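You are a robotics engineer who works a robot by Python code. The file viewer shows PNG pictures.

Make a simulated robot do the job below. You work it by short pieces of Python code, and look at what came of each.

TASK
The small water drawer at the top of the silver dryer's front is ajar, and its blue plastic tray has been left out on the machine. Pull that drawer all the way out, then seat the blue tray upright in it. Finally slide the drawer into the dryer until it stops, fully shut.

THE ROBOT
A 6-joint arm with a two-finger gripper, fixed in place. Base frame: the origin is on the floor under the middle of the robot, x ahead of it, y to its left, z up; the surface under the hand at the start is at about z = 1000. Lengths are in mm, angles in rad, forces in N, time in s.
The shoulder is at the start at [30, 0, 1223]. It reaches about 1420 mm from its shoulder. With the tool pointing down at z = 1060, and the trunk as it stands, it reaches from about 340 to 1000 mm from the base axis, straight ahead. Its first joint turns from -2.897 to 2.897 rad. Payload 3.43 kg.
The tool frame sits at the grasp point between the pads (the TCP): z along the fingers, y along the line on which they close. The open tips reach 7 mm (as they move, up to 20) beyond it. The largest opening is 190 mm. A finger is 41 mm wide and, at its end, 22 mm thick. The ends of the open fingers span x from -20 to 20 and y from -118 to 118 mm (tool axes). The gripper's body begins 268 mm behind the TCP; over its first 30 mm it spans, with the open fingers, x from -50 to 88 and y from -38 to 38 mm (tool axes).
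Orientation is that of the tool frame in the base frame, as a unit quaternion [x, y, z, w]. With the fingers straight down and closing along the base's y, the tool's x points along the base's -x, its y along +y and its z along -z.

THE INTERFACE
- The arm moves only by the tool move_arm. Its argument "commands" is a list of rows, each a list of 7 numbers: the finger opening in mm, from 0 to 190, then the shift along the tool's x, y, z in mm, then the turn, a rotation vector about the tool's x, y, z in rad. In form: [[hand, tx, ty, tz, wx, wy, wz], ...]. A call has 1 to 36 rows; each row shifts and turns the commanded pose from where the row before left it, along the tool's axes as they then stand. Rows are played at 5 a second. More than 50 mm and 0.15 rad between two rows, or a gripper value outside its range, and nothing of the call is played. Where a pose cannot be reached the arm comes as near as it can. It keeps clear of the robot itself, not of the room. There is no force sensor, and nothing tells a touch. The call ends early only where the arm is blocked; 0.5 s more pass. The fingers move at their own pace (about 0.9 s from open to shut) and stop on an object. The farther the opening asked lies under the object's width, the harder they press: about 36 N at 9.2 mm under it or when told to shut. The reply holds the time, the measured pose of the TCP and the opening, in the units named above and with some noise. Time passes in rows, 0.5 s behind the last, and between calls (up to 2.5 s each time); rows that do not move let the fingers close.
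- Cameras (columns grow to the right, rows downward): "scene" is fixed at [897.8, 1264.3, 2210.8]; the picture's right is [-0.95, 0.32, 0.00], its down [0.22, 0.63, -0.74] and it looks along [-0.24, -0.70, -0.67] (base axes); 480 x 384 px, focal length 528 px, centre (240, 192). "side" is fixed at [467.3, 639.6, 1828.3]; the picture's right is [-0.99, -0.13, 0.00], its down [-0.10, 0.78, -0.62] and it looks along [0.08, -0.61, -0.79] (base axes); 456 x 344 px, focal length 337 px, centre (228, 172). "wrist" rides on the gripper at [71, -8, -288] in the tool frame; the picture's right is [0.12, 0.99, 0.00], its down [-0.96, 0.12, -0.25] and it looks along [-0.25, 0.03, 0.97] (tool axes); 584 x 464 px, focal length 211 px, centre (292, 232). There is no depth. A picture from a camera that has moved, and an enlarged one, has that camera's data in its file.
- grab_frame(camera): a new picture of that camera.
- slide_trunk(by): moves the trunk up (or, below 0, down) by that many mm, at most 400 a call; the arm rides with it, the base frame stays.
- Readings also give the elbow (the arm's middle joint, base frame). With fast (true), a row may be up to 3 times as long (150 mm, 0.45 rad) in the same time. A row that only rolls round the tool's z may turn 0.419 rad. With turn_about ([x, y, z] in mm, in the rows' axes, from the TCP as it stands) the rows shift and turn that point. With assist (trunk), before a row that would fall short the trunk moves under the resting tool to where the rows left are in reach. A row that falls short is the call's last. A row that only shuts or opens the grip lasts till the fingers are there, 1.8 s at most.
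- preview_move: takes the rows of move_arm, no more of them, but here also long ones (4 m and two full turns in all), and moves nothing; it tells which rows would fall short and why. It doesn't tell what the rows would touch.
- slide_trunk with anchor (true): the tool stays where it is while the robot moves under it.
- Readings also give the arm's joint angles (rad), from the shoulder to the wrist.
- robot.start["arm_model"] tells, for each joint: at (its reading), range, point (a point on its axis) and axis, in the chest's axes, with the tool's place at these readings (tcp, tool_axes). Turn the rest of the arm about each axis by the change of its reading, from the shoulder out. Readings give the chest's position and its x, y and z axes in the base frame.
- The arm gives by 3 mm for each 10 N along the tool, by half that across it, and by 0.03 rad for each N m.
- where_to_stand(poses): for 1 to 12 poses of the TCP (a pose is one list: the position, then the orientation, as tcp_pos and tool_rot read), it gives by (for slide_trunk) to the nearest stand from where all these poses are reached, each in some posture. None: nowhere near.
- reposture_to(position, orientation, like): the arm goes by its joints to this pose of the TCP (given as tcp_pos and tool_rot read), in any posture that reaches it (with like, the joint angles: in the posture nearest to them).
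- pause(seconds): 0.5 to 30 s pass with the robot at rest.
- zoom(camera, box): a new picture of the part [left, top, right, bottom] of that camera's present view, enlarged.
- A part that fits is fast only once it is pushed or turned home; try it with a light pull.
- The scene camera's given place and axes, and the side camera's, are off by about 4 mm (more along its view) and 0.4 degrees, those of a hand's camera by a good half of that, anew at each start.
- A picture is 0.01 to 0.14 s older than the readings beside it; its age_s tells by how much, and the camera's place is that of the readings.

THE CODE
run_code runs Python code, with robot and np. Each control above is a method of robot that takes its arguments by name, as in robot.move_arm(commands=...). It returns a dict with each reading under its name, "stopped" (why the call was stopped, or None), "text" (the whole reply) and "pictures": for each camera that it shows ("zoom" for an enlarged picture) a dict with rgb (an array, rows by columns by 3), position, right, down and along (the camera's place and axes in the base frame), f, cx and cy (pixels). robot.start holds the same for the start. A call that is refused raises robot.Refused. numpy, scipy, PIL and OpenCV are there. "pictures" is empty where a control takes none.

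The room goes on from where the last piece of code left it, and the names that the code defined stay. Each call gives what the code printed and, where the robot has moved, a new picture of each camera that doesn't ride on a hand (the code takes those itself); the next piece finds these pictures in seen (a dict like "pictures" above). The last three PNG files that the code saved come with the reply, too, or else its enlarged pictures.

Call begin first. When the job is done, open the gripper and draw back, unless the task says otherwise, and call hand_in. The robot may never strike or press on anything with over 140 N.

Request:
begin()

```text
The code runs in /workdir/runs/start0.
clock: 0.0
tcp_pos: [531.5, -255.2, 1299.5]
tool_rot: [0.0, 1.0, 0.0, 0.0]
grip_width: 190.1
joint angles: [0.469, 0.159, 0.0, 1.662, 0.0, 1.321, -0.469]
elbow: [149.5, -61.8, 1778.2]
trunk travel left (down, up): [-200.0, 240.0]
chest position: [0.5, 0.0, 1222.6]
chest axes: [[1.0, -0.0001, -0.0005], [0.0001, 1.0, 0.0], [0.0005, 0.0, 1.0]]
at 0 s; pictures: scene, side
```

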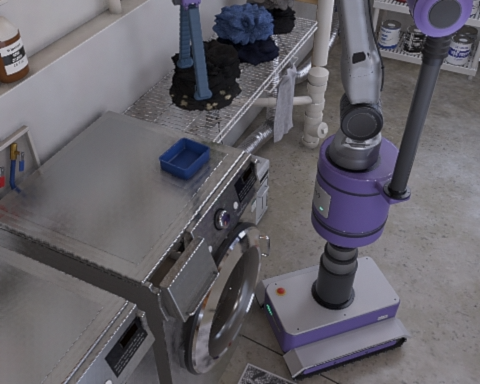

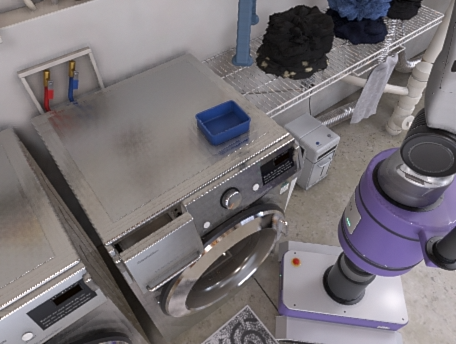

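```python
import numpy as np, json
from PIL import Image
print({k:v for k,v in robot.start.items() if k not in('pictures','text')})
def save(p,name,scale=1):
    im=Image.fromarray(np.asarray(p['rgb']).astype('uint8'))
    if scale!=1: im=im.resize((int(im.width*scale),int(im.height*scale)),Image.LANCZOS)
    im.save(name)
r=robot.grab_frame(camera='wrist'); w0=r['pictures']['wrist']; save(w0,'w.png',2)
print({k:v for k,v in w0.items() if k!='rgb'})
r=robot.zoom(camera='side',box=[90,180,230,320]); z1=r['pictures']['zoom']; save(z1,'z1.png')
print({k:v for k,v in z1.items() if k!='rgb'}, z1['rgb'].shape)
r=robot.zoom(camera='scene',box=[140,210,260,330]); z2=r['pictures']['zoom']; save(z2,'z2.png')
print({k:v for k,v in z2.items() if k!='rgb'}, z2['rgb'].shape)
```

```text
{'stopped': None, 'clock': 0.0, 'tcp_pos': [531.5, -255.2, 1299.5], 'tool_rot': [0.0, 1.0, 0.0, 0.0], 'grip_width': 190.1, 'joint angles': [0.469, 0.159, 0.0, 1.662, 0.0, 1.321, -0.469], 'elbow': [149.5, -61.8, 1778.2], 'trunk travel left (down, up)': [-200.0, 240.0], 'chest position': [0.5, 0.0, 1222.6], 'chest axes': [[1.0, -0.0001, -0.0005], [0.0001, 1.0, 0.0], [0.0005, 0.0, 1.0]], 'arm_model': {'at': [0.46897, 0.15882, 0.0, 1.66155, 0.0, 1.32139, -0.46897], 'range': [[-2.86234, 2.86234], [-1.46608, 2.05949], [0.0, 0.0], [0.03491, 2.56563], [-2.86234, 2.86234], [-2.00713, 2.00713], [-3.00197, 3.00197]], 'point': [[29.4, 0.0, -176.5], [29.3, 0.0, 1.5], [53.4, -12.2, 170.4], [149.1, -60.8, 557.3], [277.9, -126.1, 567.0], [530.7, -254.1, 495.0], [530.7, -254.1, 425.0]], 'axis': [[0.0005, 0.0, -1.0], [0.452, 0.892, 0.0002], [0.0, 0.0, 0.0], [0.452, 0.892, 0.0002], [0.8645, -0.438, -0.2464], [0.452, 0.892, 0.0002], [0.0005, 0.0, -1.0]], 'slides': [False, False, False, False, False, False, False], 'tcp':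 [530.9, -254.1, 80.0], 'tool_axes': [[-1.0, 0.0, -0.0005], [0.0, 1.0, 0.0], [0.0005, 0.0, -1.0]]}}
{'position': array([ 461.6, -263.2, 1585.5]), 'right': array([-1.176e-01,  9.931e-01,  6.000e-04]), 'down': array([0.962 , 0.1137, 0.248 ]), 'along': array([ 0.2461,  0.0297, -0.9688]), 'f': 211.2, 'cx': 292.0, 'cy': 232.0, 'age_s': 0.022}
{'position': array([ 467.3,  639.6, 1828.3]), 'right': array([-0.9917, -0.129 ,  0.    ]), 'down': array([-0.1015,  0.7804, -0.617 ]), 'along': array([ 0.0796, -0.6118, -0.787 ]), 'f': 827.2, 'cx': 395.1, 'cy': -19.7, 'age_s': 0.065} (344, 456, 3)
{'position': array([ 897.8, 1264.3, 2210.8]), 'right': array([-0.9458,  0.3247,  0.    ]), 'down': array([ 0.2177,  0.6342, -0.7419]), 'along': array([-0.2409, -0.7017, -0.6705]), 'f': 1688.1, 'cx': 368.0, 'cy': -57.6, 'age_s': 0.074} (384, 480, 3)
at 0 s; pictures: w.png, z1.png, z2.png
```

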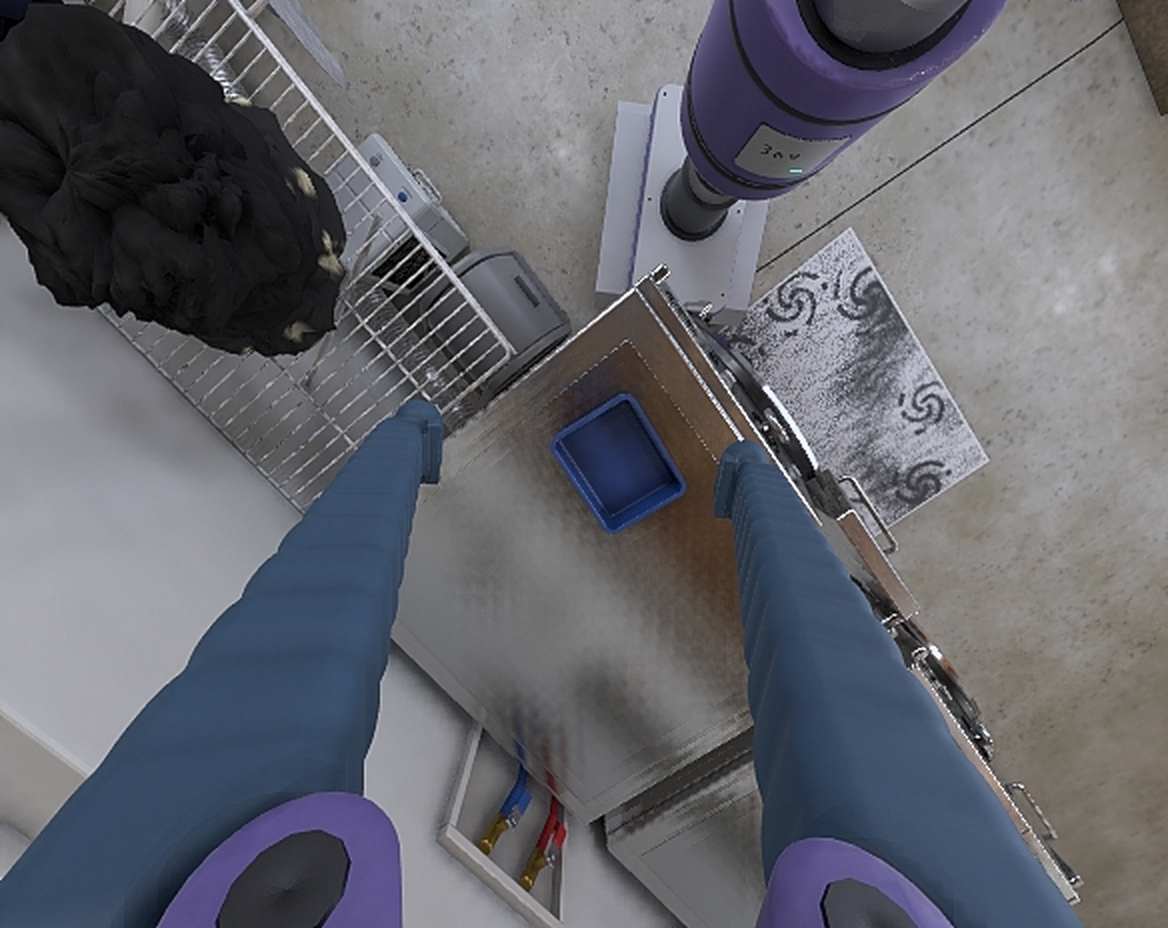

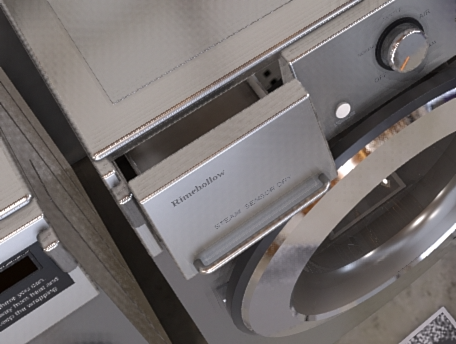

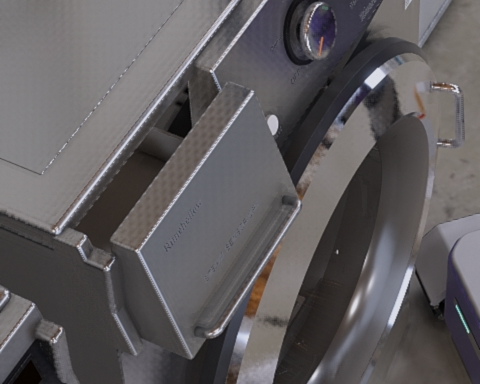

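```python
from scipy.spatial.transform import Rotation as Rot
np.set_printoptions(precision=3,suppress=True,linewidth=150)
def ray(p,u,v):
    d=np.array(p['along'])+np.array(p['right'])*(u-p['cx'])/p['f']+np.array(p['down'])*(v-p['cy'])/p['f']
    return np.array(p['position'],float), d/np.linalg.norm(d)
def tri(*obs):
    A=np.zeros((3,3));b=np.zeros(3);R=[]
    for p,u,v in obs:
        o,d=ray(p,u,v);M=np.eye(3)-np.outer(d,d);A+=M;b+=M@o;R.append((o,M))
    x=np.linalg.solve(A,b)
    return x,[round(float(np.linalg.norm(M@(x-o))),1) for o,M in R]
def onz(p,u,v,z):
    o,d=ray(p,u,v);return o+d*(z-o[2])/d[2]
def proj(p,X):
    d=np.array(X,float)-np.array(p['position']);z=d@np.array(p['along'])
    return np.array([p['cx']+p['f']*(d@np.array(p['right']))/z,p['cy']+p['f']*(d@np.array(p['down']))/z])
print('handle L',tri((z1,205,270),(z2,209,336)))
print('handle R',tri((z1,330,184),(z2,299,206)))
print('front top L',tri((z1,139,200),(z2,137,251)))
print('front top R',tri((z1,309,94),(z2,254,92)))
print('front back top L',tri((z1,129,184),(z2,111,240)))
print('front back top R',tri((z1,298,79),(z2,229,82)))
print('front bot L',tri((z1,187,279),(z2,192,358)))
print('top corner',tri((z1,96,157),(z2,54,231)))
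r=robot.zoom(camera='side',box=[185,90,265,155]); z3=r['pictures']['zoom']; save(z3,'z3.png',2)
r=robot.zoom(camera='scene',box=[145,125,225,190]); z4=r['pictures']['zoom']; save(z4,'z4.png',2)
r=robot.zoom(camera='wrist',box=[260,185,360,275]); z5=r['pictures']['zoom']; save(z5,'z5.png',2)
```

```text
handle L (array([732.894, 338.473, 866.166]), [6.3, 6.3])
handle R (array([606.983, 215.338, 865.28 ]), [5.2, 5.2])
front top L (array([787.138, 315.009, 990.972]), [4.2, 4.2])
front top R (array([633.451, 161.35 , 987.864]), [5.1, 5.1])
front back top L (array([805.444, 296.768, 990.078]), [6.1, 6.1])
front back top R (array([651.903, 139.739, 985.044]), [6.7, 6.7])
front bot L (array([753.45 , 348.423, 854.705]), [5.6, 5.6])
top corner (array([852.101, 270.45 , 990.077]), [6.3, 6.3])
at 0 s; pictures: z3.png, z4.png, z5.png
```

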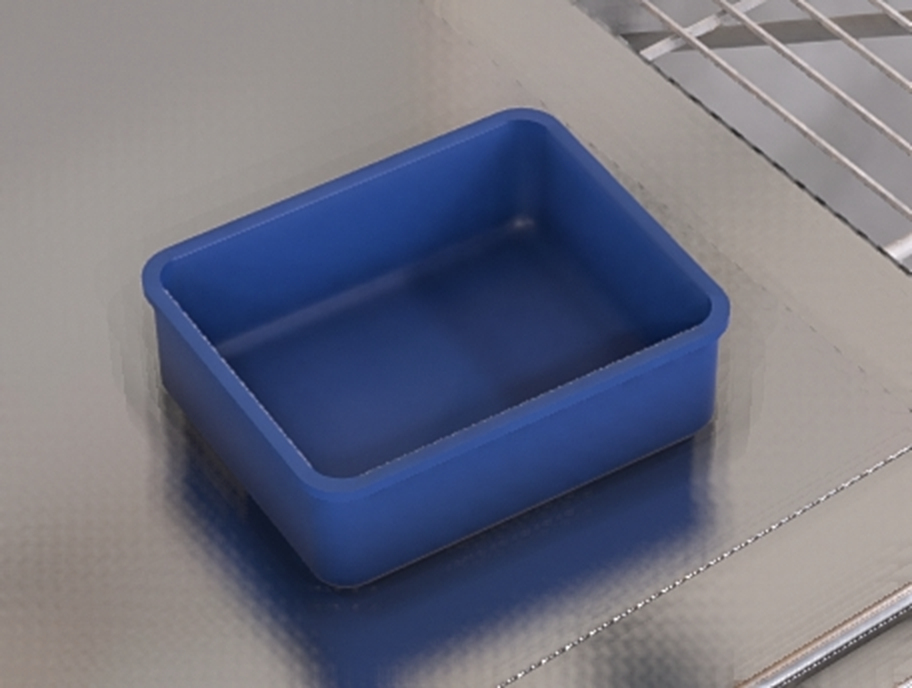

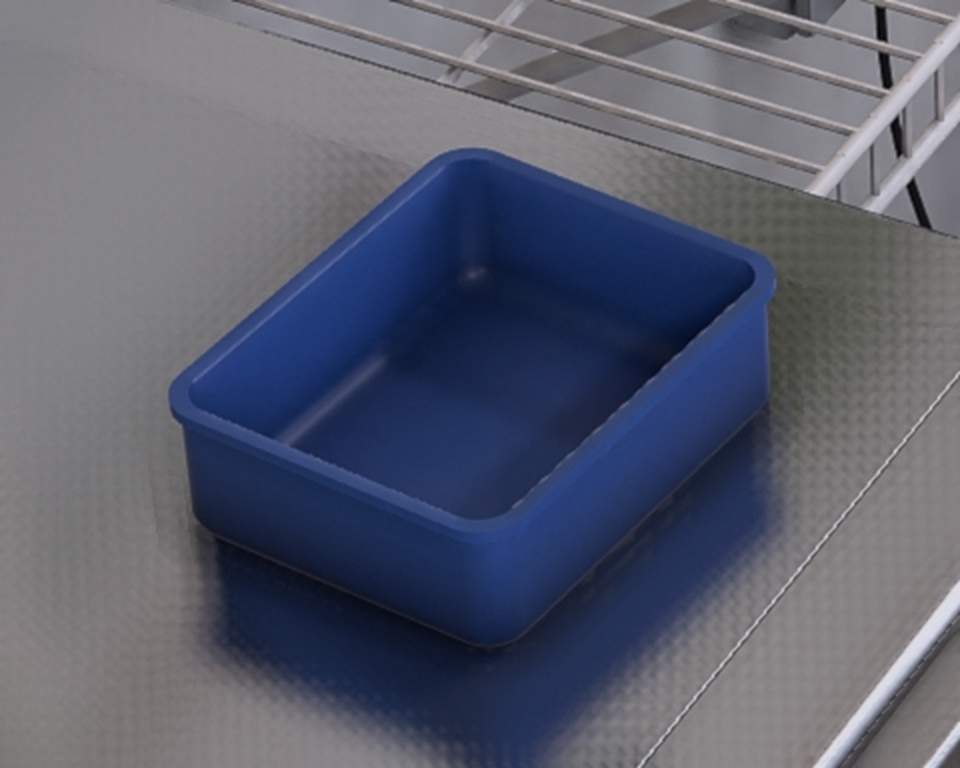

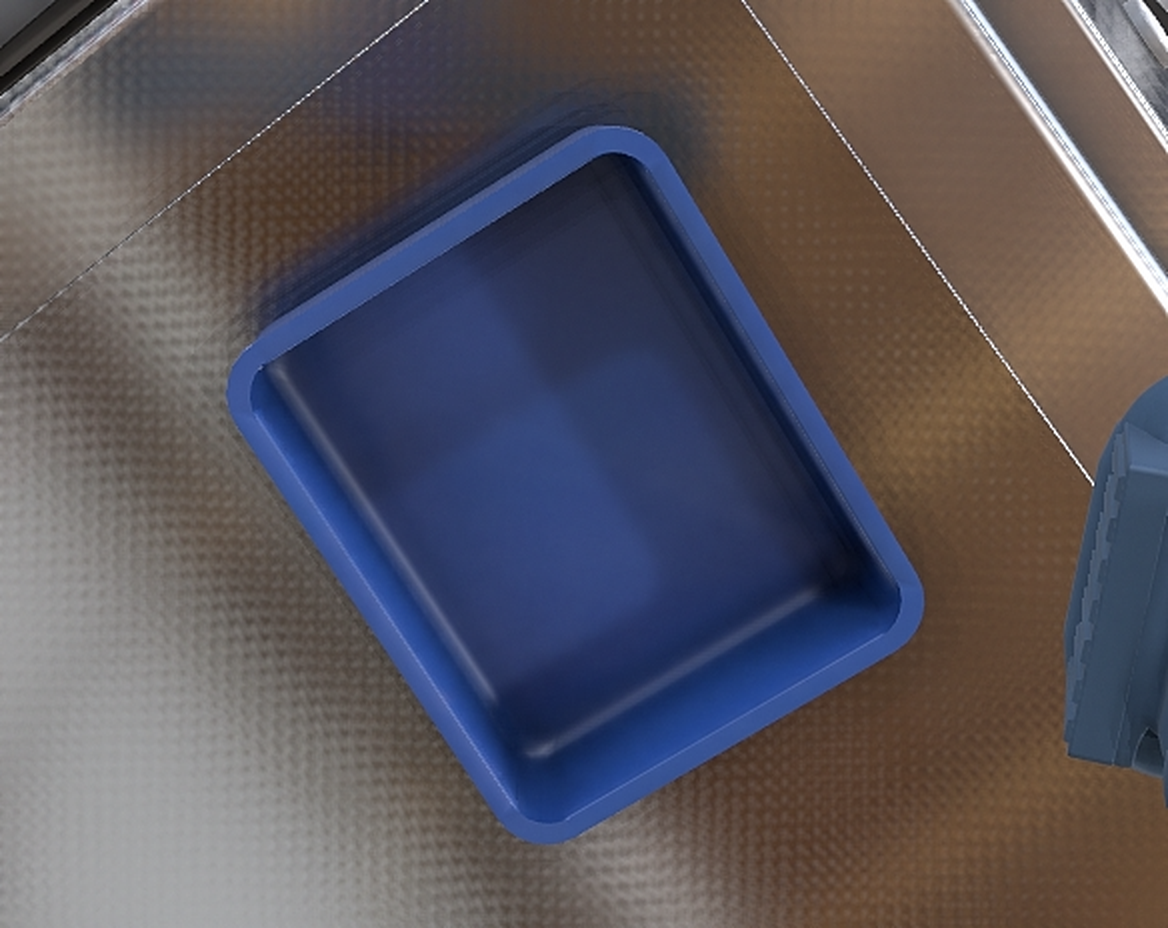

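```python
S={'pos':np.array(robot.start['tcp_pos'],float),'R':Rot.from_quat(robot.start['tool_rot']),'grip':190.,'last':robot.start}
def upd(r,sync=False):
    S['last']=r
    S['mpos']=np.array(r['tcp_pos'],float);S['mR']=Rot.from_quat(r['tool_rot'])
    if sync: S['pos']=S['mpos'].copy();S['R']=S['mR']
def rows_to(p0,R0,p1,R1,grip,step=40,astep=0.12):
    p1=np.array(p1,float)
    rv=(R0.inv()*R1).as_rotvec()
    n=int(max(1,np.ceil(np.linalg.norm(p1-p0)/step),np.ceil(np.linalg.norm(rv)/astep)))
    rows=[];R=R0
    for i in range(n):
        t=R.inv().apply((p1-p0)/n)
        rows.append([float(grip),*map(float,t),*map(float,rv/n)])
        R=R*Rot.from_rotvec(rv/n)
    return rows
def show(r):
    print('t',r['clock'],'pos',r['tcp_pos'],'rot',r['tool_rot'],'grip',r['grip_width'],'stopped',r['stopped'],'\n  q',r['joint angles'],'elbow',r['elbow'],'trunk',r['trunk travel left (down, up)'])
def goto(p=None,R=None,grip=None,step=40,astep=0.12,preview=False,**kw):
    p=S['pos'] if p is None else np.array(p,float); R=S['R'] if R is None else R; g=S['grip'] if grip is None else grip
    rows=rows_to(S['pos'],S['R'],p,R,g,step,astep)
    if preview:
        r=robot.preview_move(commands=rows_to(S['pos'],S['R'],p,R,g,50,0.15)[:36]);print(r['text']);return r
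    for i in range(0,len(rows),36):
        r=robot.move_arm(commands=rows[i:i+36],**kw)
        upd(r)
        if r['stopped']:
            print('STOPPED',r['text']);upd(r,True);S['grip']=g;return r
    S['pos']=p.copy();S['R']=R;S['grip']=g
    show(r); print('  err',S['mpos']-p, (S['mR']*R.inv()).as_rotvec())
    return r
def frameR(x=None,y=None,z=None):
    if x is None: x=np.cross(y,z)
    if y is None: y=np.cross(z,x)
    if z is None: z=np.cross(x,y)
    return Rot.from_matrix(np.array([x,y,z],float).T)
def wr(name=None,scale=2):
    p=robot.grab_frame(camera='wrist')['pictures']['wrist']
    if name: save(p,name,scale)
    return p
def zm(cam,box,name=None,scale=2):
    p=robot.zoom(camera=cam,box=[int(b) for b in box])['pictures']['zoom']
    if name: save(p,name,scale)
    return p
a=np.radians(45)
N=np.array([-np.cos(a),np.sin(a),0]);U=np.array([-np.sin(a),-np.cos(a),0]);Z=np.array([0,0,1.])
Rd=frameR(x=N,z=-Z)
goto([690,250,1200],Rd,preview=True)
r=goto([690,250,1200],Rd)
print(r['text'])
w1=wr('w.png')
```

```text
every row is in reach
t 4.0 pos [688.6, 253.8, 1201.3] rot [0.381, 0.924, -0.002, -0.002] grip 190.1 stopped None 
  q [-0.37, 0.445, 0.0, 1.463, -0.002, 1.239, 1.152] elbow [298.6, 103.5, 1716.3] trunk [-200.0, 240.0]
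  err [-1.4  3.8  1.3] [-0.002  0.005  0.003]
clock: 4.0
tcp_pos: [688.6, 253.8, 1201.3]
tool_rot: [0.381, 0.924, -0.002, -0.002]
grip_width: 190.1
joint angles: [-0.37, 0.445, 0.0, 1.463, -0.002, 1.239, 1.152]
elbow: [298.6, 103.5, 1716.3]
joints allow a turn about the tool's z of: [1.745, -4.014]
trunk travel left (down, up): [-200.0, 240.0]
chest position: [0.9, 0.0, 1222.6]
chest axes: [[1.0, -0.0001, -0.0008], [0.0001, 1.0, 0.0], [0.0008, 0.0, 1.0]]
at 4 s; pictures: scene, side, w.png
```

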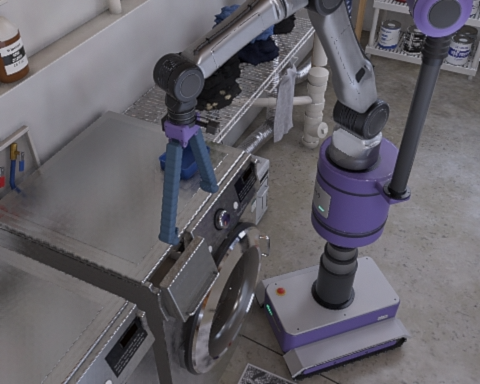

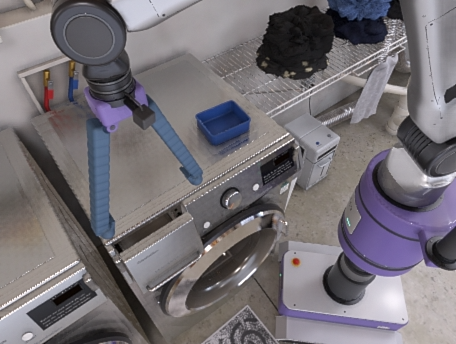

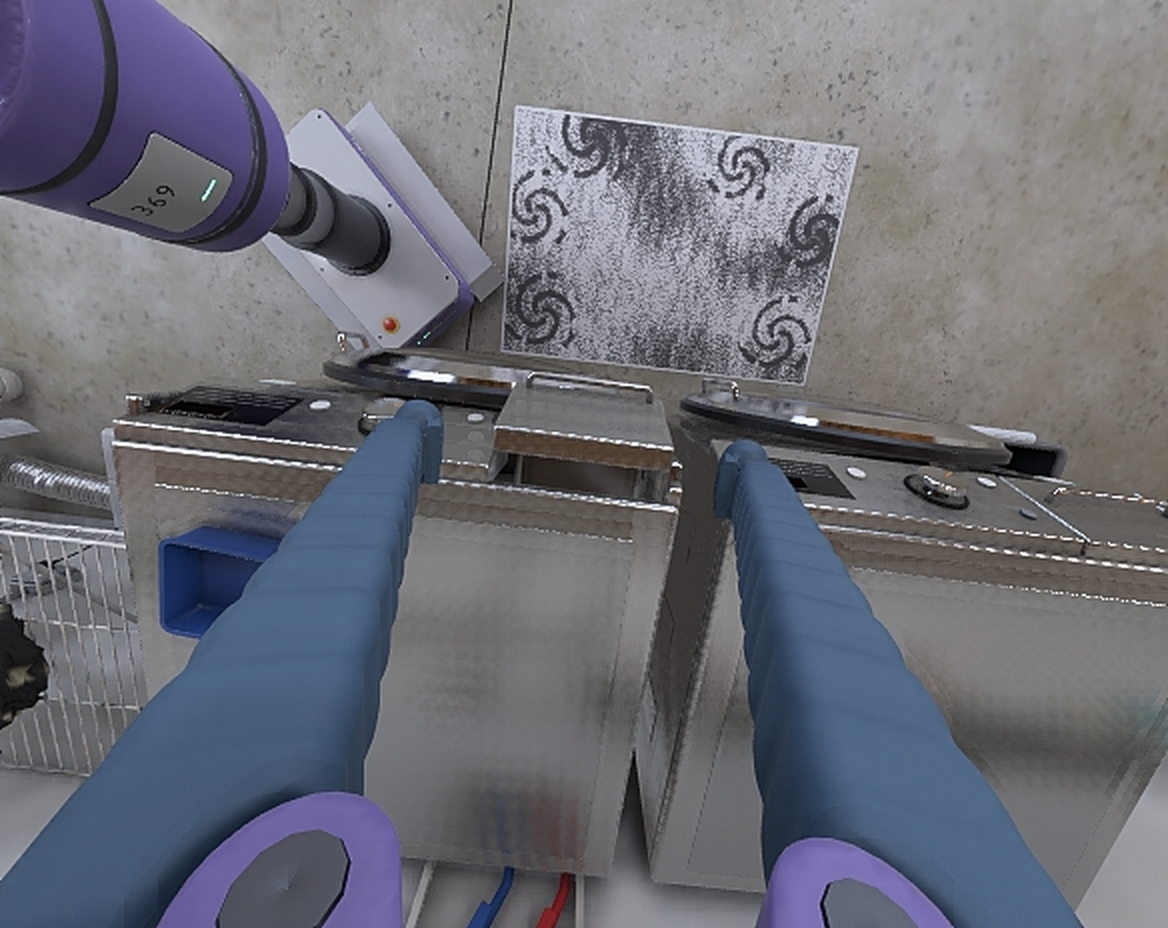

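```python
r=robot.pause(seconds=0.5);upd(r);show(r)
A1=zm('wrist',[232,172,352,268],'a1.png')
r=goto(np.array([690,250,1100])+N*200,Rd)
r=robot.pause(seconds=0.5);upd(r);show(r)
w2=wr('w.png')
c=proj(w2,[700,250,930]);print(c)
A2=zm('wrist',[c[0]-75,c[1]-60,c[0]+75,c[1]+60],'a2.png')
```

```text
t 4.5 pos [688.6, 254.0, 1201.3] rot [0.381, 0.924, -0.002, -0.002] grip 190.1 stopped None 
  q [-0.37, 0.445, 0.0, 1.463, -0.002, 1.239, 1.152] elbow [298.6, 103.5, 1716.3] trunk [-200.0, 240.0]
t 6.1 pos [548.5, 389.6, 1101.4] rot [0.381, 0.925, -0.002, 0.004] grip 190.1 stopped None 
  q [-0.653, 0.412, 0.0, 1.768, -0.012, 0.96, 1.442] elbow [241.0, 161.1, 1725.4] trunk [-200.0, 240.0]
  err [-0.079 -1.821  1.4  ] [-0.007 -0.006  0.004]
t 6.6 pos [548.5, 389.7, 1101.5] rot [0.381, 0.925, 0.0, 0.0] grip 190.1 stopped None 
  q [-0.648, 0.412, 0.0, 1.768, -0.002, 0.96, 1.429] elbow [244.8, 162.4, 1724.7] trunk [-200.0, 240.0]
[284.993 295.888]
at 7 s; pictures: scene, side, a1.png, w.png, a2.png
```

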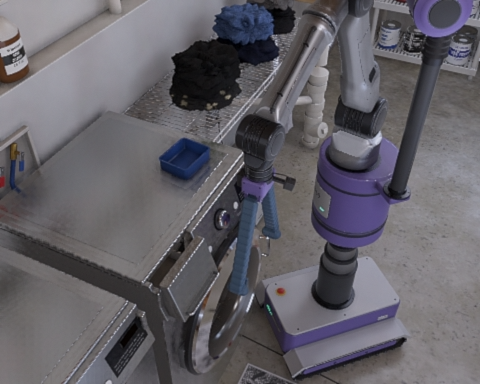

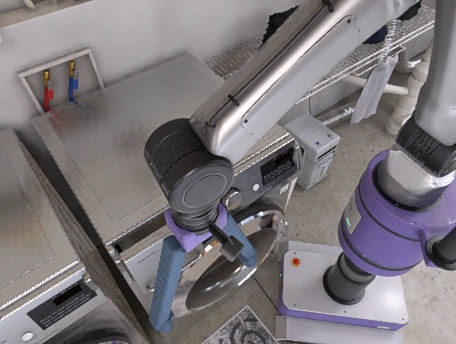

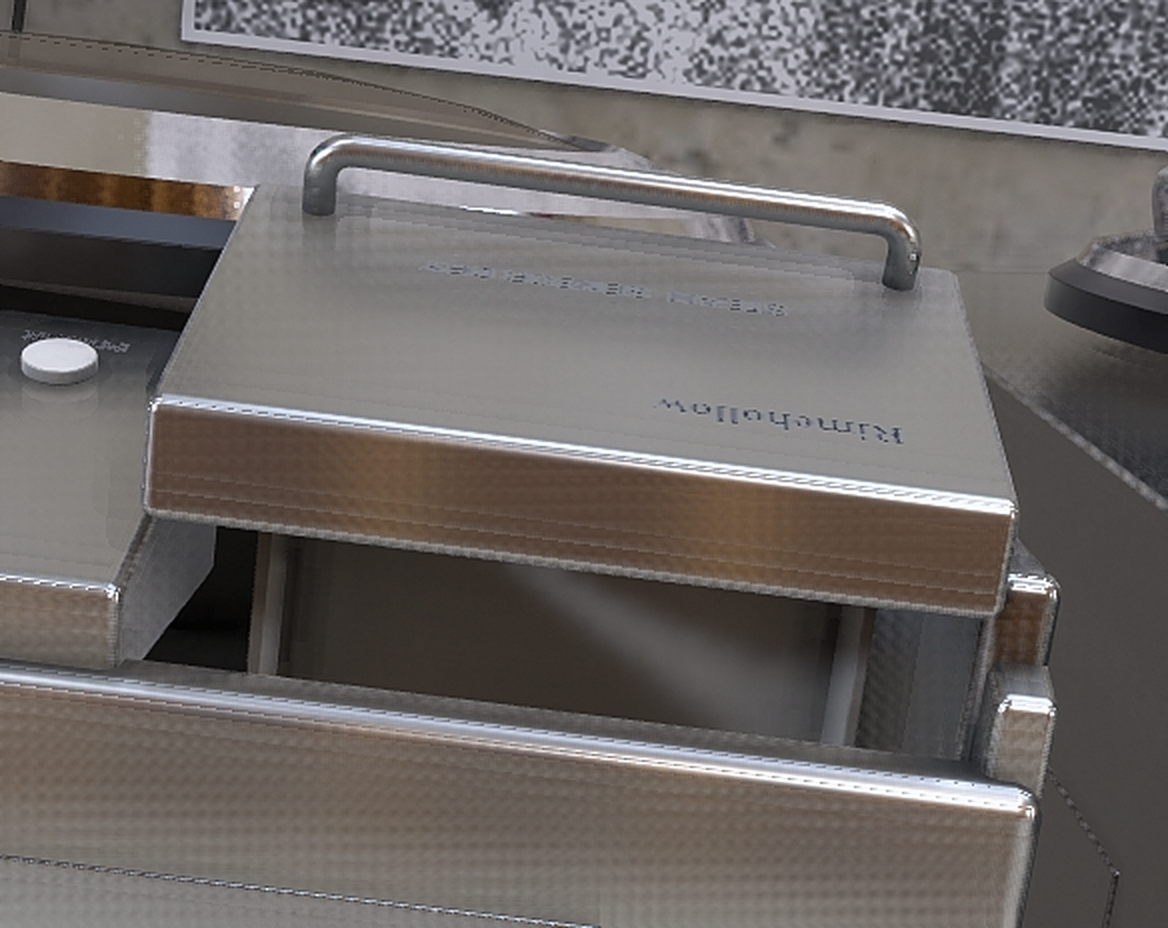

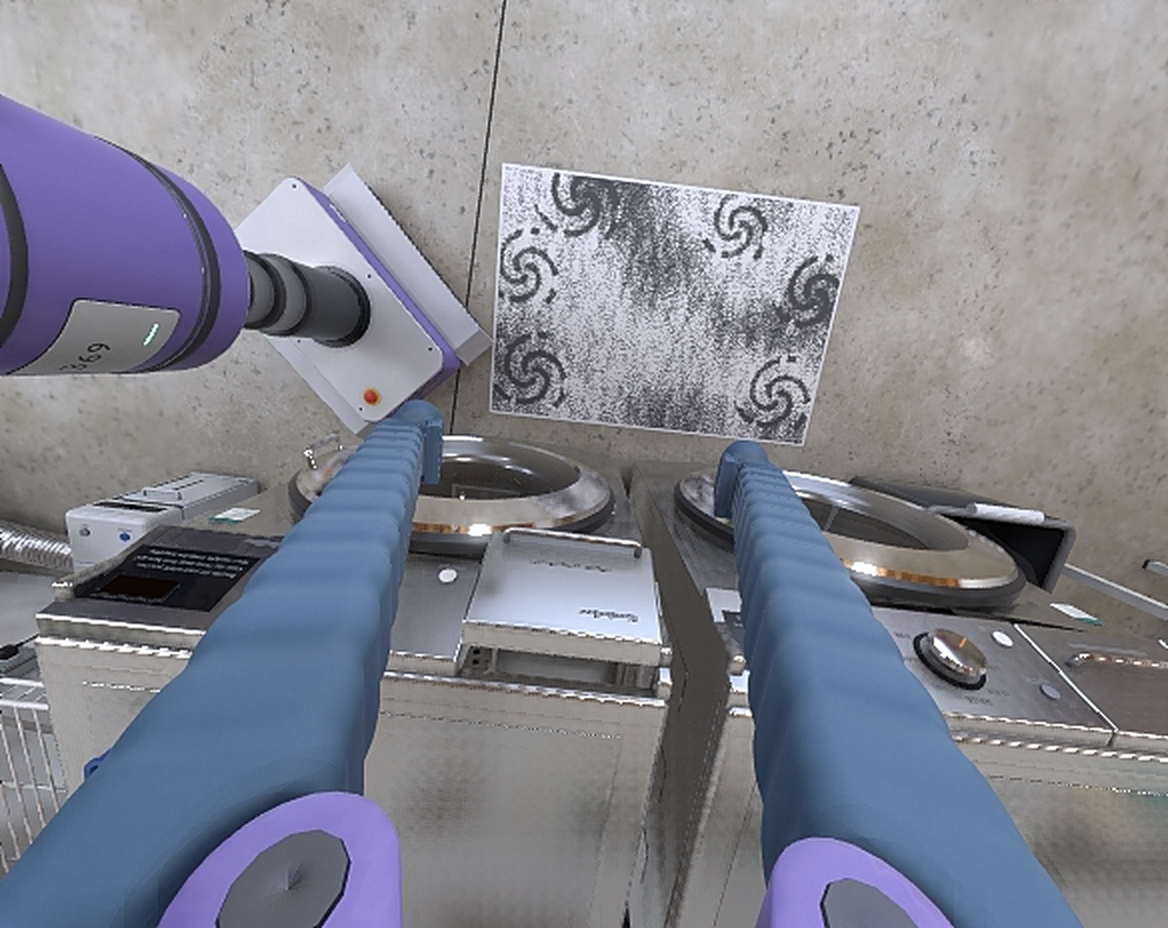

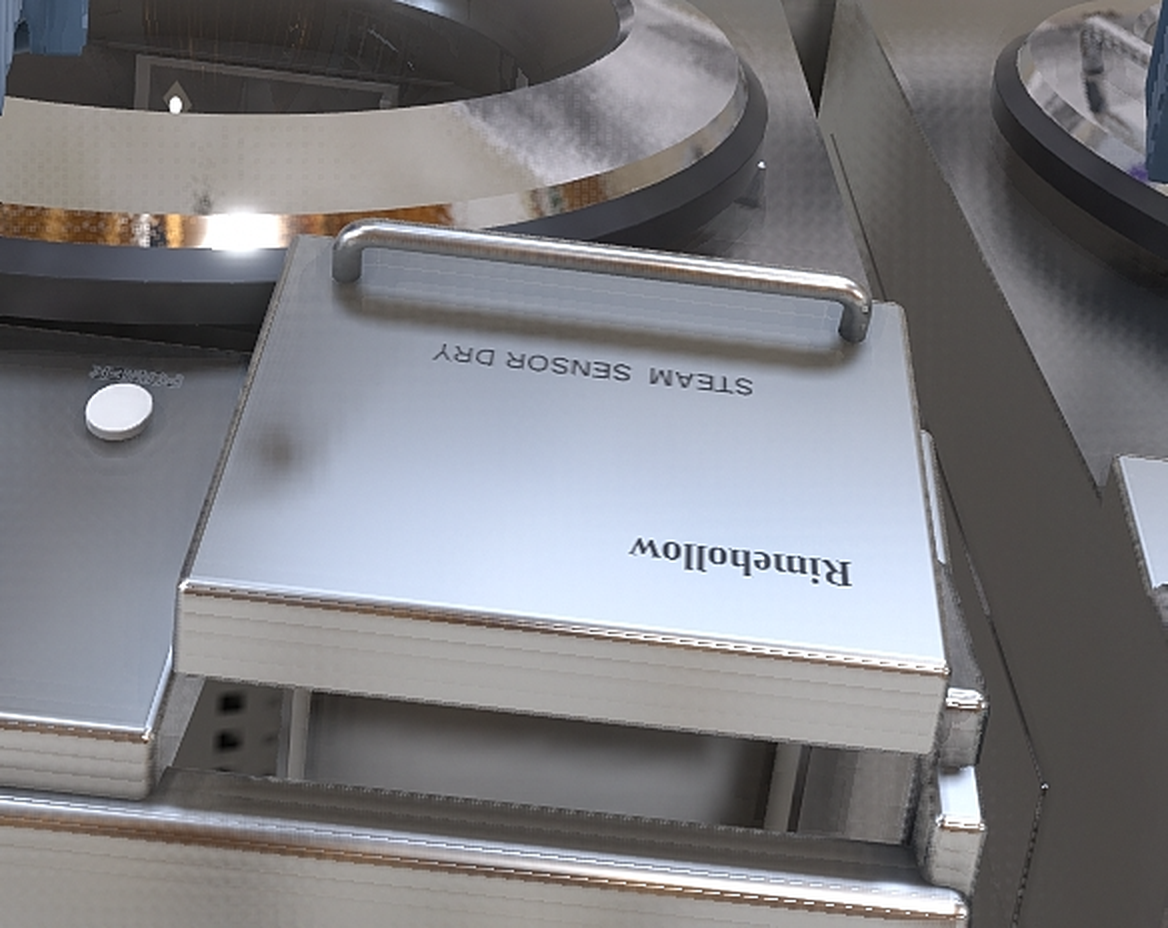

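```python
def T2(a,b,pa=None,pb=None):
    pa=pa or A1; pb=pb or A2
    x,e=tri((pa,a[0]/2,a[1]/2),(pb,b[0]/2,b[1]/2));return x,e
def D(x): x=np.array(x); return np.array([x@U,x@N,x[2]])
pts={'top front R':((156,402),(185,587)),'top front L':((1013,510),(945,671)),
'top back R':((148,514),(175,671)),'top back L':((998,615),(932,754)),
'bot R':((259,186),(296,237)),'bot L':((955,272),(900,304)),
'hfoot R':((319,208),(346,273)),'hfoot L':((900,283),(853,333)),
'hbend R':((330,156),(353,238)),'hbend L':((897,223),(853,295)),
'power':((59,357),(119,408)),'ctl top corner':((116,592),(149,735)),'top corner':((1030,800),(962,912)),
'R letter':((903,441),(850,585)),'w letter':((655,403),(630,540))}
PP={}
for k,(a_,b_) in pts.items():
    x,e=T2(a_,b_);PP[k]=x;print(k,x,D(x),e)
for k1,k2 in [('top front R','top front L'),('top back R','top back L'),('bot R','bot L'),('hfoot R','hfoot L')]:
    d=PP[k2]-PP[k1];print(np.degrees(np.arctan2(d[1],d[0])),np.linalg.norm(d))
```

```text
top front R [629.978 166.76  995.5  ] [-563.379 -327.545  995.5  ] [0.7, 0.7]
top front L [780.378 315.789 995.299] [-775.107 -328.514  995.299] [0.9, 0.9]
top back R [649.439 145.757 993.572] [-562.289 -356.157  993.572] [1.4, 1.4]
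top back L [799.809 297.394 996.012] [-775.839 -355.261  996.012] [0.9, 0.9]
bot R [598.227 197.453 858.63 ] [-562.631 -283.39   858.63 ] [1.1, 1.1]
bot L [749.437 348.662 857.082] [-776.474 -283.391  857.082] [1.4, 1.4]
hfoot R [615.01  210.23  876.512] [-583.533 -286.223  876.512] [1.1, 1.1]
hfoot L [738.593 332.628 876.689] [-757.468 -287.061  876.689] [1.0, 1.0]
hbend R [605.541 223.07  882.499] [-585.917 -270.448  882.499] [1.3, 1.3]
hbend L [722.837 342.127 885.213] [-753.043 -269.202  885.213] [0.4, 0.4]
power [601.644 124.729 891.983] [-513.623 -337.23   891.983] [1.0, 1.0]
ctl top corner [659.687 127.    995.244] [-556.271 -376.667  995.244] [1.2, 1.2]
top corner [ 841.432  276.209 1004.38 ] [-790.292 -399.673 1004.38 ] [0.7, 0.7]
R letter [754.469 304.761 975.561] [-748.989 -317.992  975.561] [0.8, 0.8]
w letter [709.143 259.979 965.769] [-685.273 -317.607  965.769] [1.1, 1.1]
44.73761864662304 211.72995592484253
45.24043752293073 213.56631668515948
44.99978328443631 213.84821984288553
44.72396785616381 173.93710365305606
at 7 s; pictures: none, as the robot has not moved
```

```python
def W(u,n,z): return U*u+N*n+Z*z
x,e=T2((620,179),(606,259));print('bar',D(x),e)
th=np.radians(18)
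PN=N*np.cos(th)+Z*np.sin(th)
for sg in (1,-1):
    Rg=frameR(x=sg*U,z=-PN)
    print(sg,Rg.as_quat())
    rows=rows_to(S['pos'],S['R'],W(-670,-100,1000),Rg,70,50,0.15)
    rows+=rows_to(W(-670,-100,1000),Rg,W(-670,-265,884),Rg,70,300,0.15)
    rows+=rows_to(W(-670,-265,884),Rg,W(-670,-20,884),Rg,70,300,0.15)
    print(robot.preview_move(commands=rows)['text'])
```

```text
bar [-670.426 -266.6    884.759] [1.3, 1.3]
1 [-0.31   0.747 -0.543  0.225]
every row is in reach
-1 [0.747 0.31  0.225 0.543]
would fall short: row 6, 7, 8, 9, 10, 11, 12, 13, 14, 15 (row 6: joint 6 at its end (1 is at the shoulder); short by 7.0 mm and 0.122 rad; another posture of the arm reaches the last pose; with assist the robot looks for a place from which the rows are in reach)
at 7 s; pictures: scene, side
```

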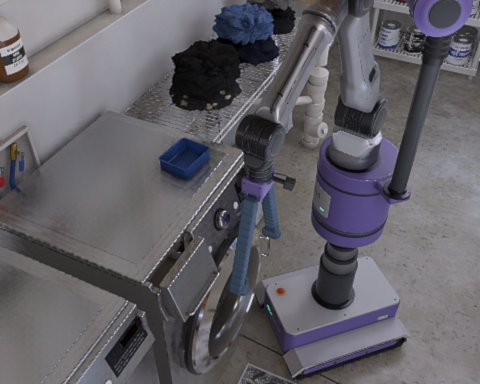

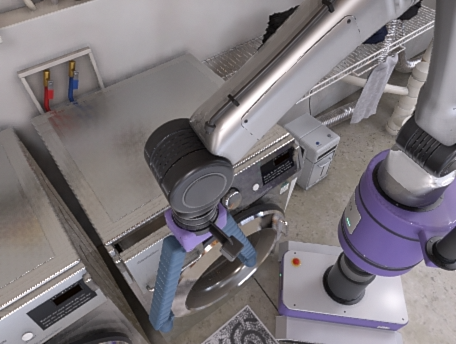

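```python
Rg=frameR(x=U,z=-PN)
BAR=W(-670,-266.6,884.5)
goto(W(-670,-100,1000),Rg,70,astep=0.1)
goto(BAR+PN*100,Rg,70,step=30)
r=robot.pause(seconds=0.5);upd(r);show(r)
w3=wr('w.png')
c=proj(w3,BAR);print(c)
A3=zm('wrist',[c[0]-75,c[1]-60,c[0]+75,c[1]+60],'a3.png')
print(proj(A3,BAR)*2)
```

```text
t 11.0 pos [544.5, 405.0, 1001.7] rot [-0.31, 0.747, -0.543, 0.227] grip 69.3 stopped None 
  q [-1.241, 0.983, 0.0, 1.721, -1.035, 1.468, 1.182] elbow [191.0, 473.1, 1502.8] trunk [-200.0, 240.0]
  err [0.028 1.949 1.7  ] [ 0.001 -0.003  0.003]
t 12.3 pos [595.3, 352.7, 915.6] rot [-0.307, 0.747, -0.544, 0.226] grip 69.3 stopped None 
  q [-1.147, 1.096, 0.0, 1.756, -1.138, 1.372, 1.299] elbow [241.8, 480.5, 1444.0] trunk [-200.0, 240.0]
  err [0.274 0.203 0.198] [-0.    -0.005 -0.003]
t 12.8 pos [595.7, 352.9, 915.7] rot [-0.309, 0.749, -0.542, 0.226] grip 69.3 stopped None 
  q [-1.147, 1.093, 0.0, 1.759, -1.14, 1.368, 1.299] elbow [247.3, 479.0, 1446.7] trunk [-200.0, 240.0]
[291.521 217.087]
[588.095 464.68 ]
at 13 s; pictures: scene, side, w.png, a3.png
```

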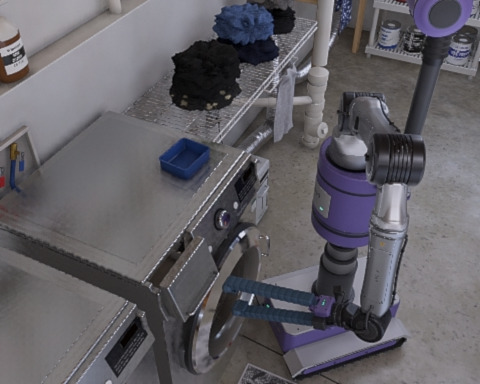

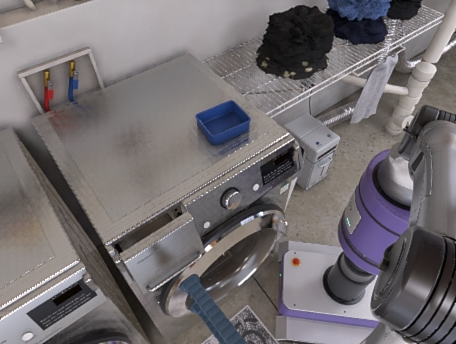

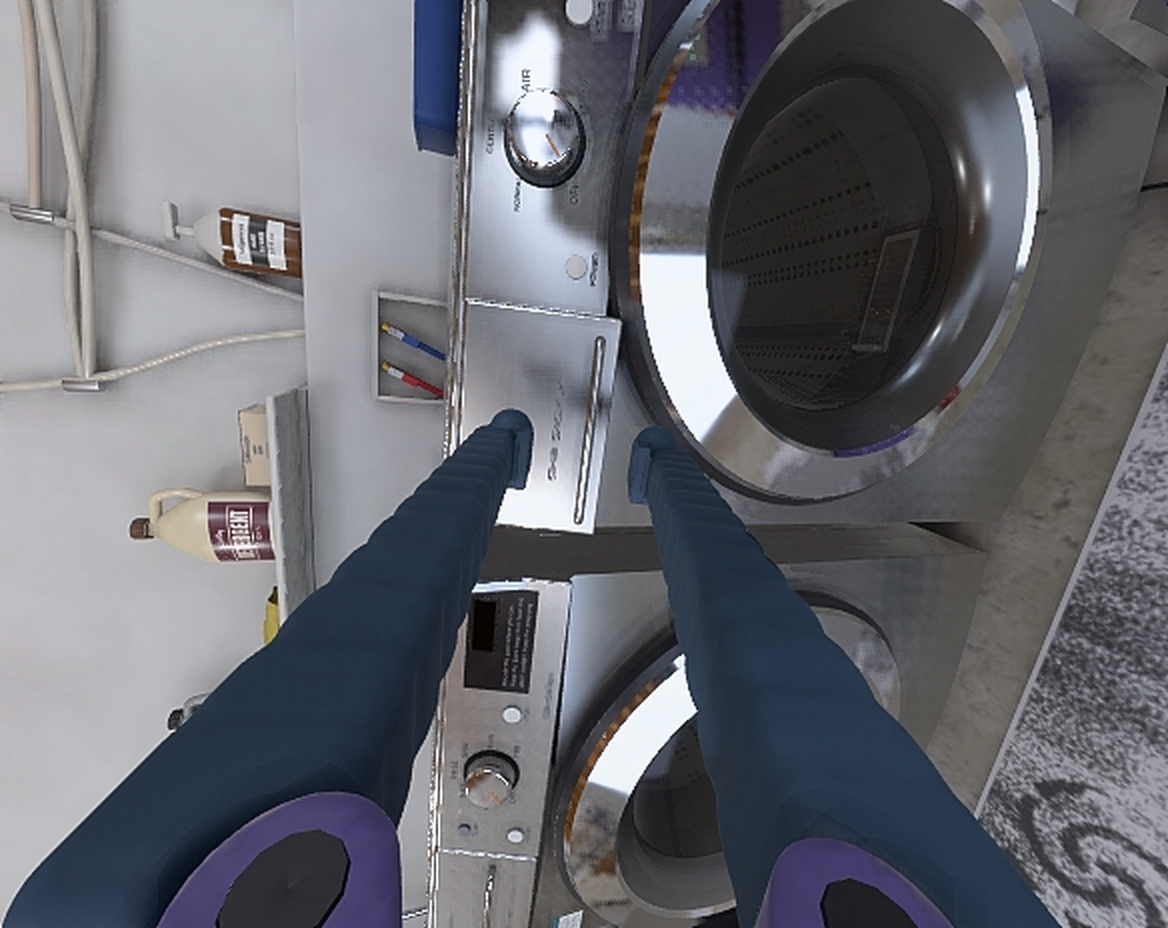

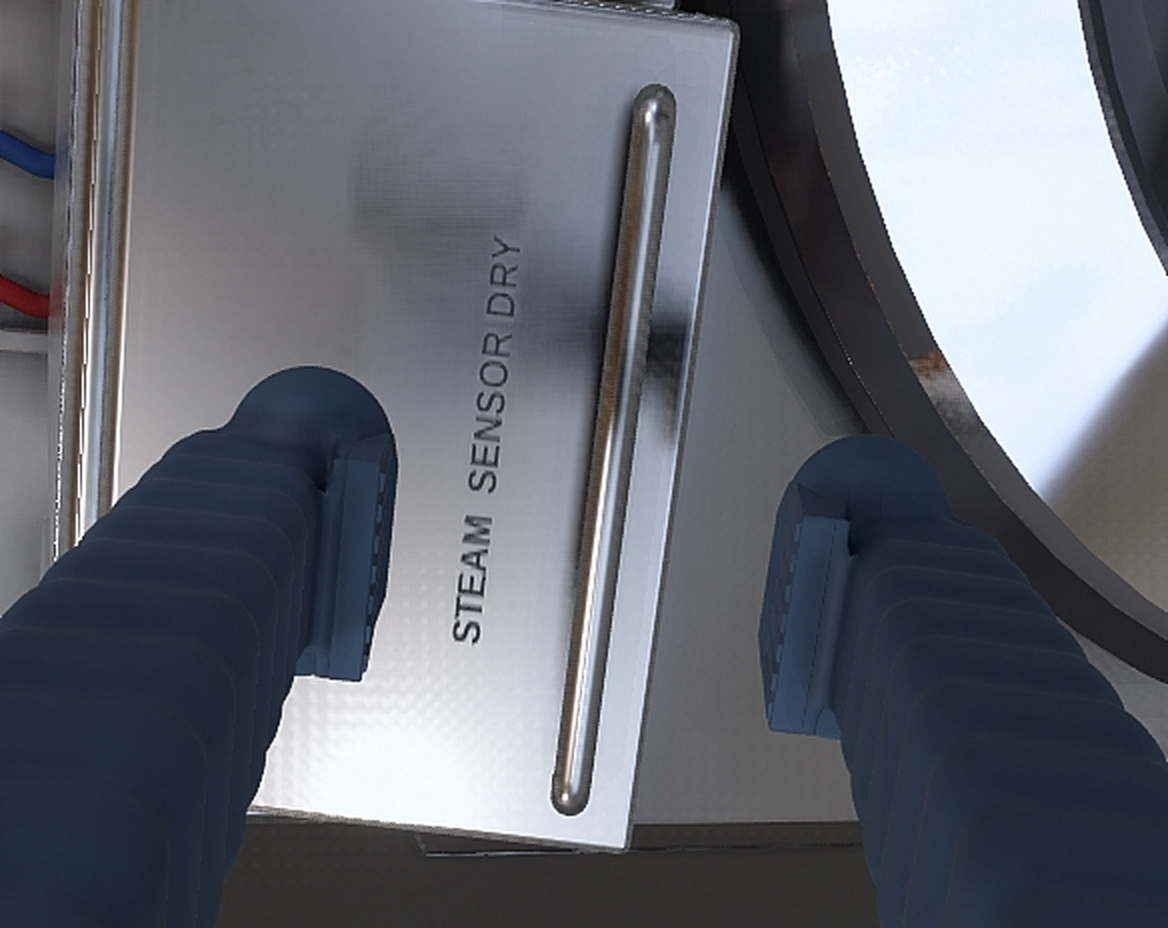

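```python
def T3(*obs):
    x,e=tri(*[(p,u/2,v/2) for p,u,v in obs]);print(D(x),e);return x
b1=T3((A1,259,186),(A2,296,237),(A3,738,25))
b2=T3((A1,955,272),(A2,900,304),(A3,629,852))
s1=T3((A1,787,311),(A2,752,388),(A3,467,642))
y1=T3((A1,422,267),(A2,434,352),(A3,507,236))
# bar axis: intersect viewing planes
def plane(p,a_,b_):
    o,d1=ray(p,a_[0]/2,a_[1]/2);_,d2=ray(p,b_[0]/2,b_[1]/2);n=np.cross(d1,d2);n/=np.linalg.norm(n);return n,n@o
pl=[plane(A1,(400,156),(840,212)),plane(A2,(400,236),(820,286)),plane(A3,(644,200),(578,720))]
A=np.array([p[0] for p in pl]+[U]);b=np.array([p[1] for p in pl]+[-670])
x=np.linalg.lstsq(A,b,rcond=None)[0];print('bar',D(x),A@x-b)
print('panel offset',(x-s1)@PN,(x-y1)@PN,(x-b1)@PN,(x-b2)@PN)
BAR=x
print('TCP proj',proj(A3,S['mpos'])*2)
```

```text
[-562.574 -284.502  853.849] [0.8, 2.1, 1.5]
[-777.906 -283.677  854.29 ] [0.5, 2.4, 1.9]
[-723.279 -297.166  902.114] [0.6, 2.1, 1.6]
[-618.331 -297.428  902.196] [0.4, 1.7, 1.5]
bar [-669.999 -269.063  878.311] [ 0.719 -0.924  0.362  0.001]
panel offset 19.372123392160727 19.596245142207437 22.24311633004087 21.322272034179587
TCP proj [585.016 567.748]
at 13 s; pictures: none, as the robot has not moved
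```

```python
BAR=W(-670,-269,878.7)
goto(BAR+PN*30,Rg,45,step=20)
r=robot.pause(seconds=0.5);upd(r);show(r)
w3=wr()
c=proj(w3,BAR);print(c)
A4=zm('wrist',[c[0]-60,c[1]-48,c[0]+60,c[1]+48],'a4.png')
print(proj(A4,BAR)*2,proj(A4,S['mpos'])*2)
zs=zm('scene',[175,260,275,340],'zs.png')
```

```text
t 14.0 pos [641.9, 302.8, 888.6] rot [-0.308, 0.748, -0.542, 0.226] grip 44.2 stopped None 
  q [-1.052, 1.124, 0.0, 1.799, -1.243, 1.321, 1.356] elbow [295.6, 462.8, 1427.3] trunk [-200.0, 240.0]
  err [-1.898 -0.925  0.629] [ 0.004 -0.002 -0.001]
t 14.5 pos [642.2, 302.9, 888.5] rot [-0.309, 0.748, -0.542, 0.226] grip 44.2 stopped None 
  q [-1.052, 1.122, 0.0, 1.799, -1.243, 1.319, 1.356] elbow [295.8, 462.3, 1429.6] trunk [-200.0, 240.0]
[291.626 226.635]
[589.988 470.139] [588.761 505.861]
at 14 s; pictures: scene, side, a4.png, zs.png
```

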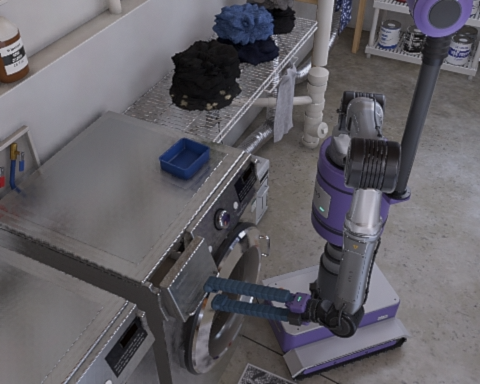

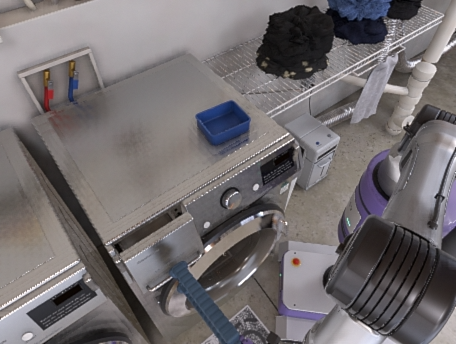

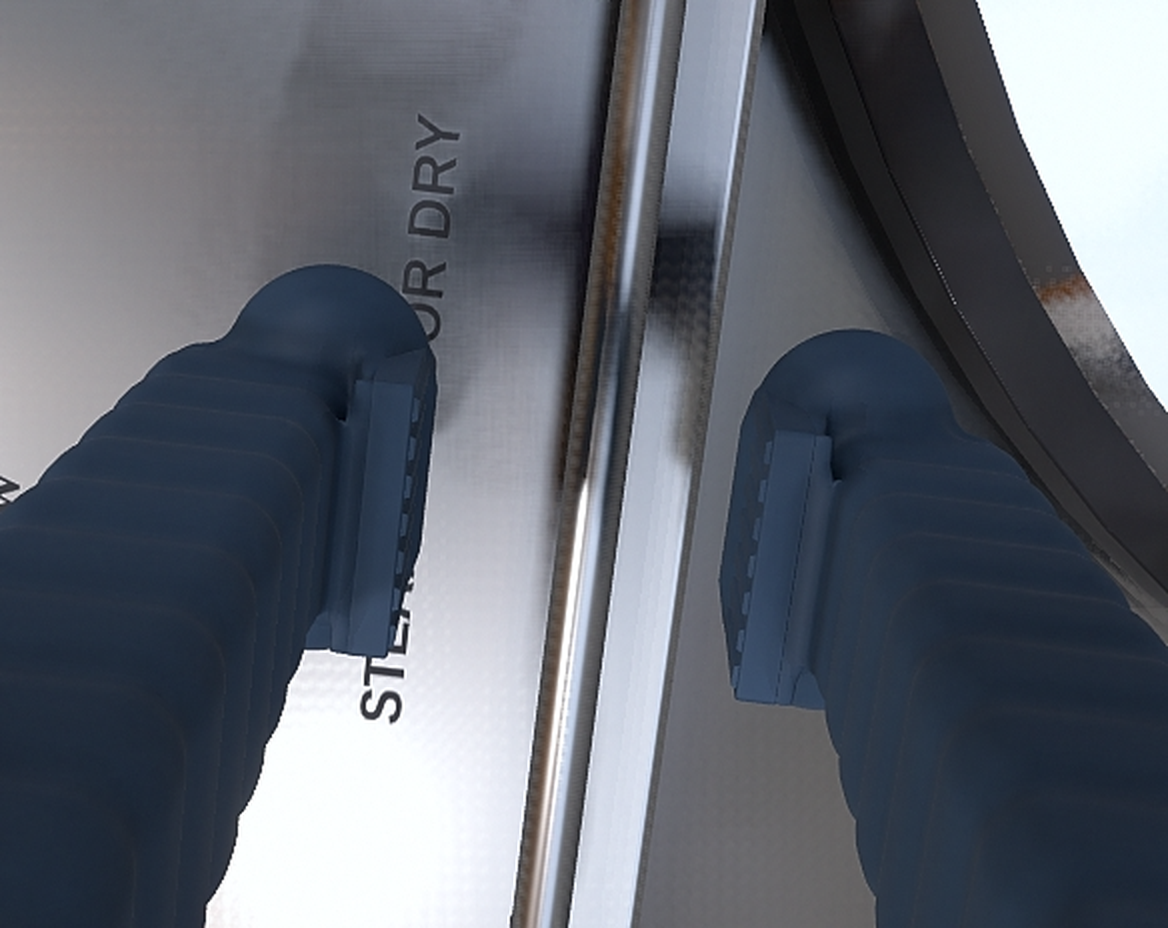

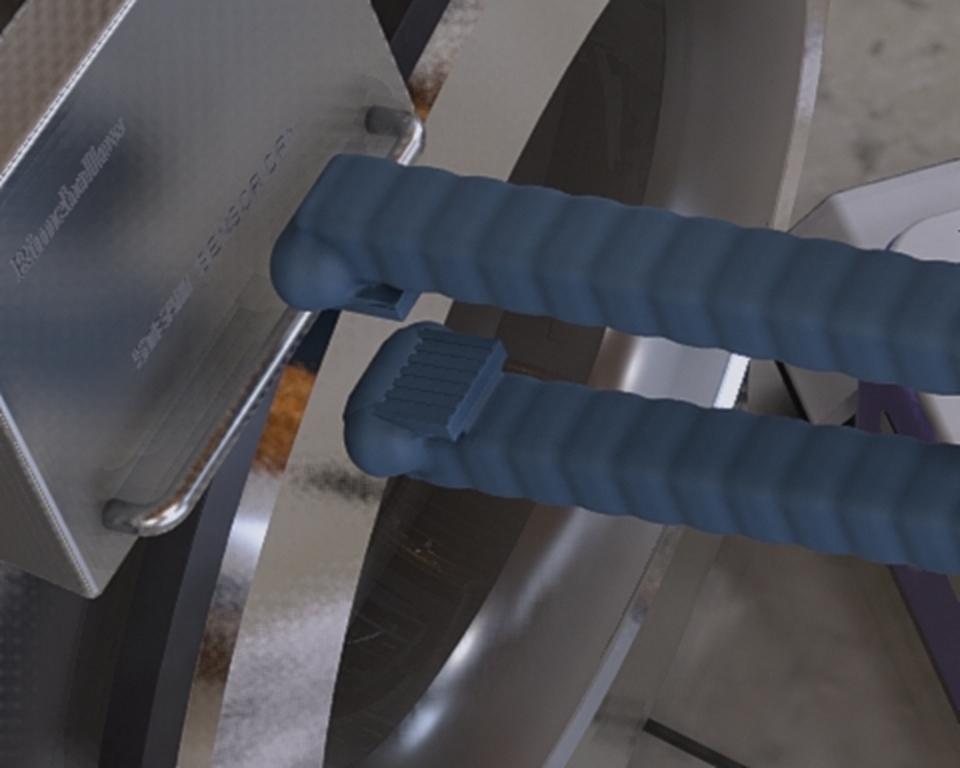

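```python
BAR=W(-670,-269,877.5)
goto(BAR+PN*4,Rg,45,step=10)
zs=zm('scene',[175,260,275,340],'zs.png')
goto(grip=0)
r=robot.pause(seconds=0.5);upd(r);show(r)
A4=zm('wrist',[232,184,352,280],'a4.png')
zs=zm('scene',[175,260,275,340],'zs2.png')
```

```text
t 15.5 pos [661.4, 286.6, 879.6] rot [-0.309, 0.748, -0.543, 0.226] grip 44.2 stopped None 
  q [-1.014, 1.136, 0.0, 1.803, -1.283, 1.307, 1.368] elbow [313.8, 458.0, 1422.9] trunk [-200.0, 240.0]
  err [0.117 0.36  0.864] [ 0.002 -0.002 -0.   ]
t 16.5 pos [661.2, 286.7, 877.9] rot [-0.309, 0.748, -0.543, 0.225] grip 10.0 stopped None 
  q [-1.016, 1.138, 0.0, 1.801, -1.281, 1.307, 1.368] elbow [313.1, 456.3, 1419.9] trunk [-200.0, 240.0]
  err [-0.083  0.46  -0.836] [ 0.001 -0.    -0.001]
t 17.0 pos [661.3, 286.6, 877.9] rot [-0.309, 0.748, -0.542, 0.224] grip 10.0 stopped None 
  q [-1.016, 1.138, 0.0, 1.803, -1.283, 1.307, 1.368] elbow [311.9, 455.4, 1418.5] trunk [-200.0, 240.0]
at 17 s; pictures: scene, side, zs.png, a4.png, zs2.png
```

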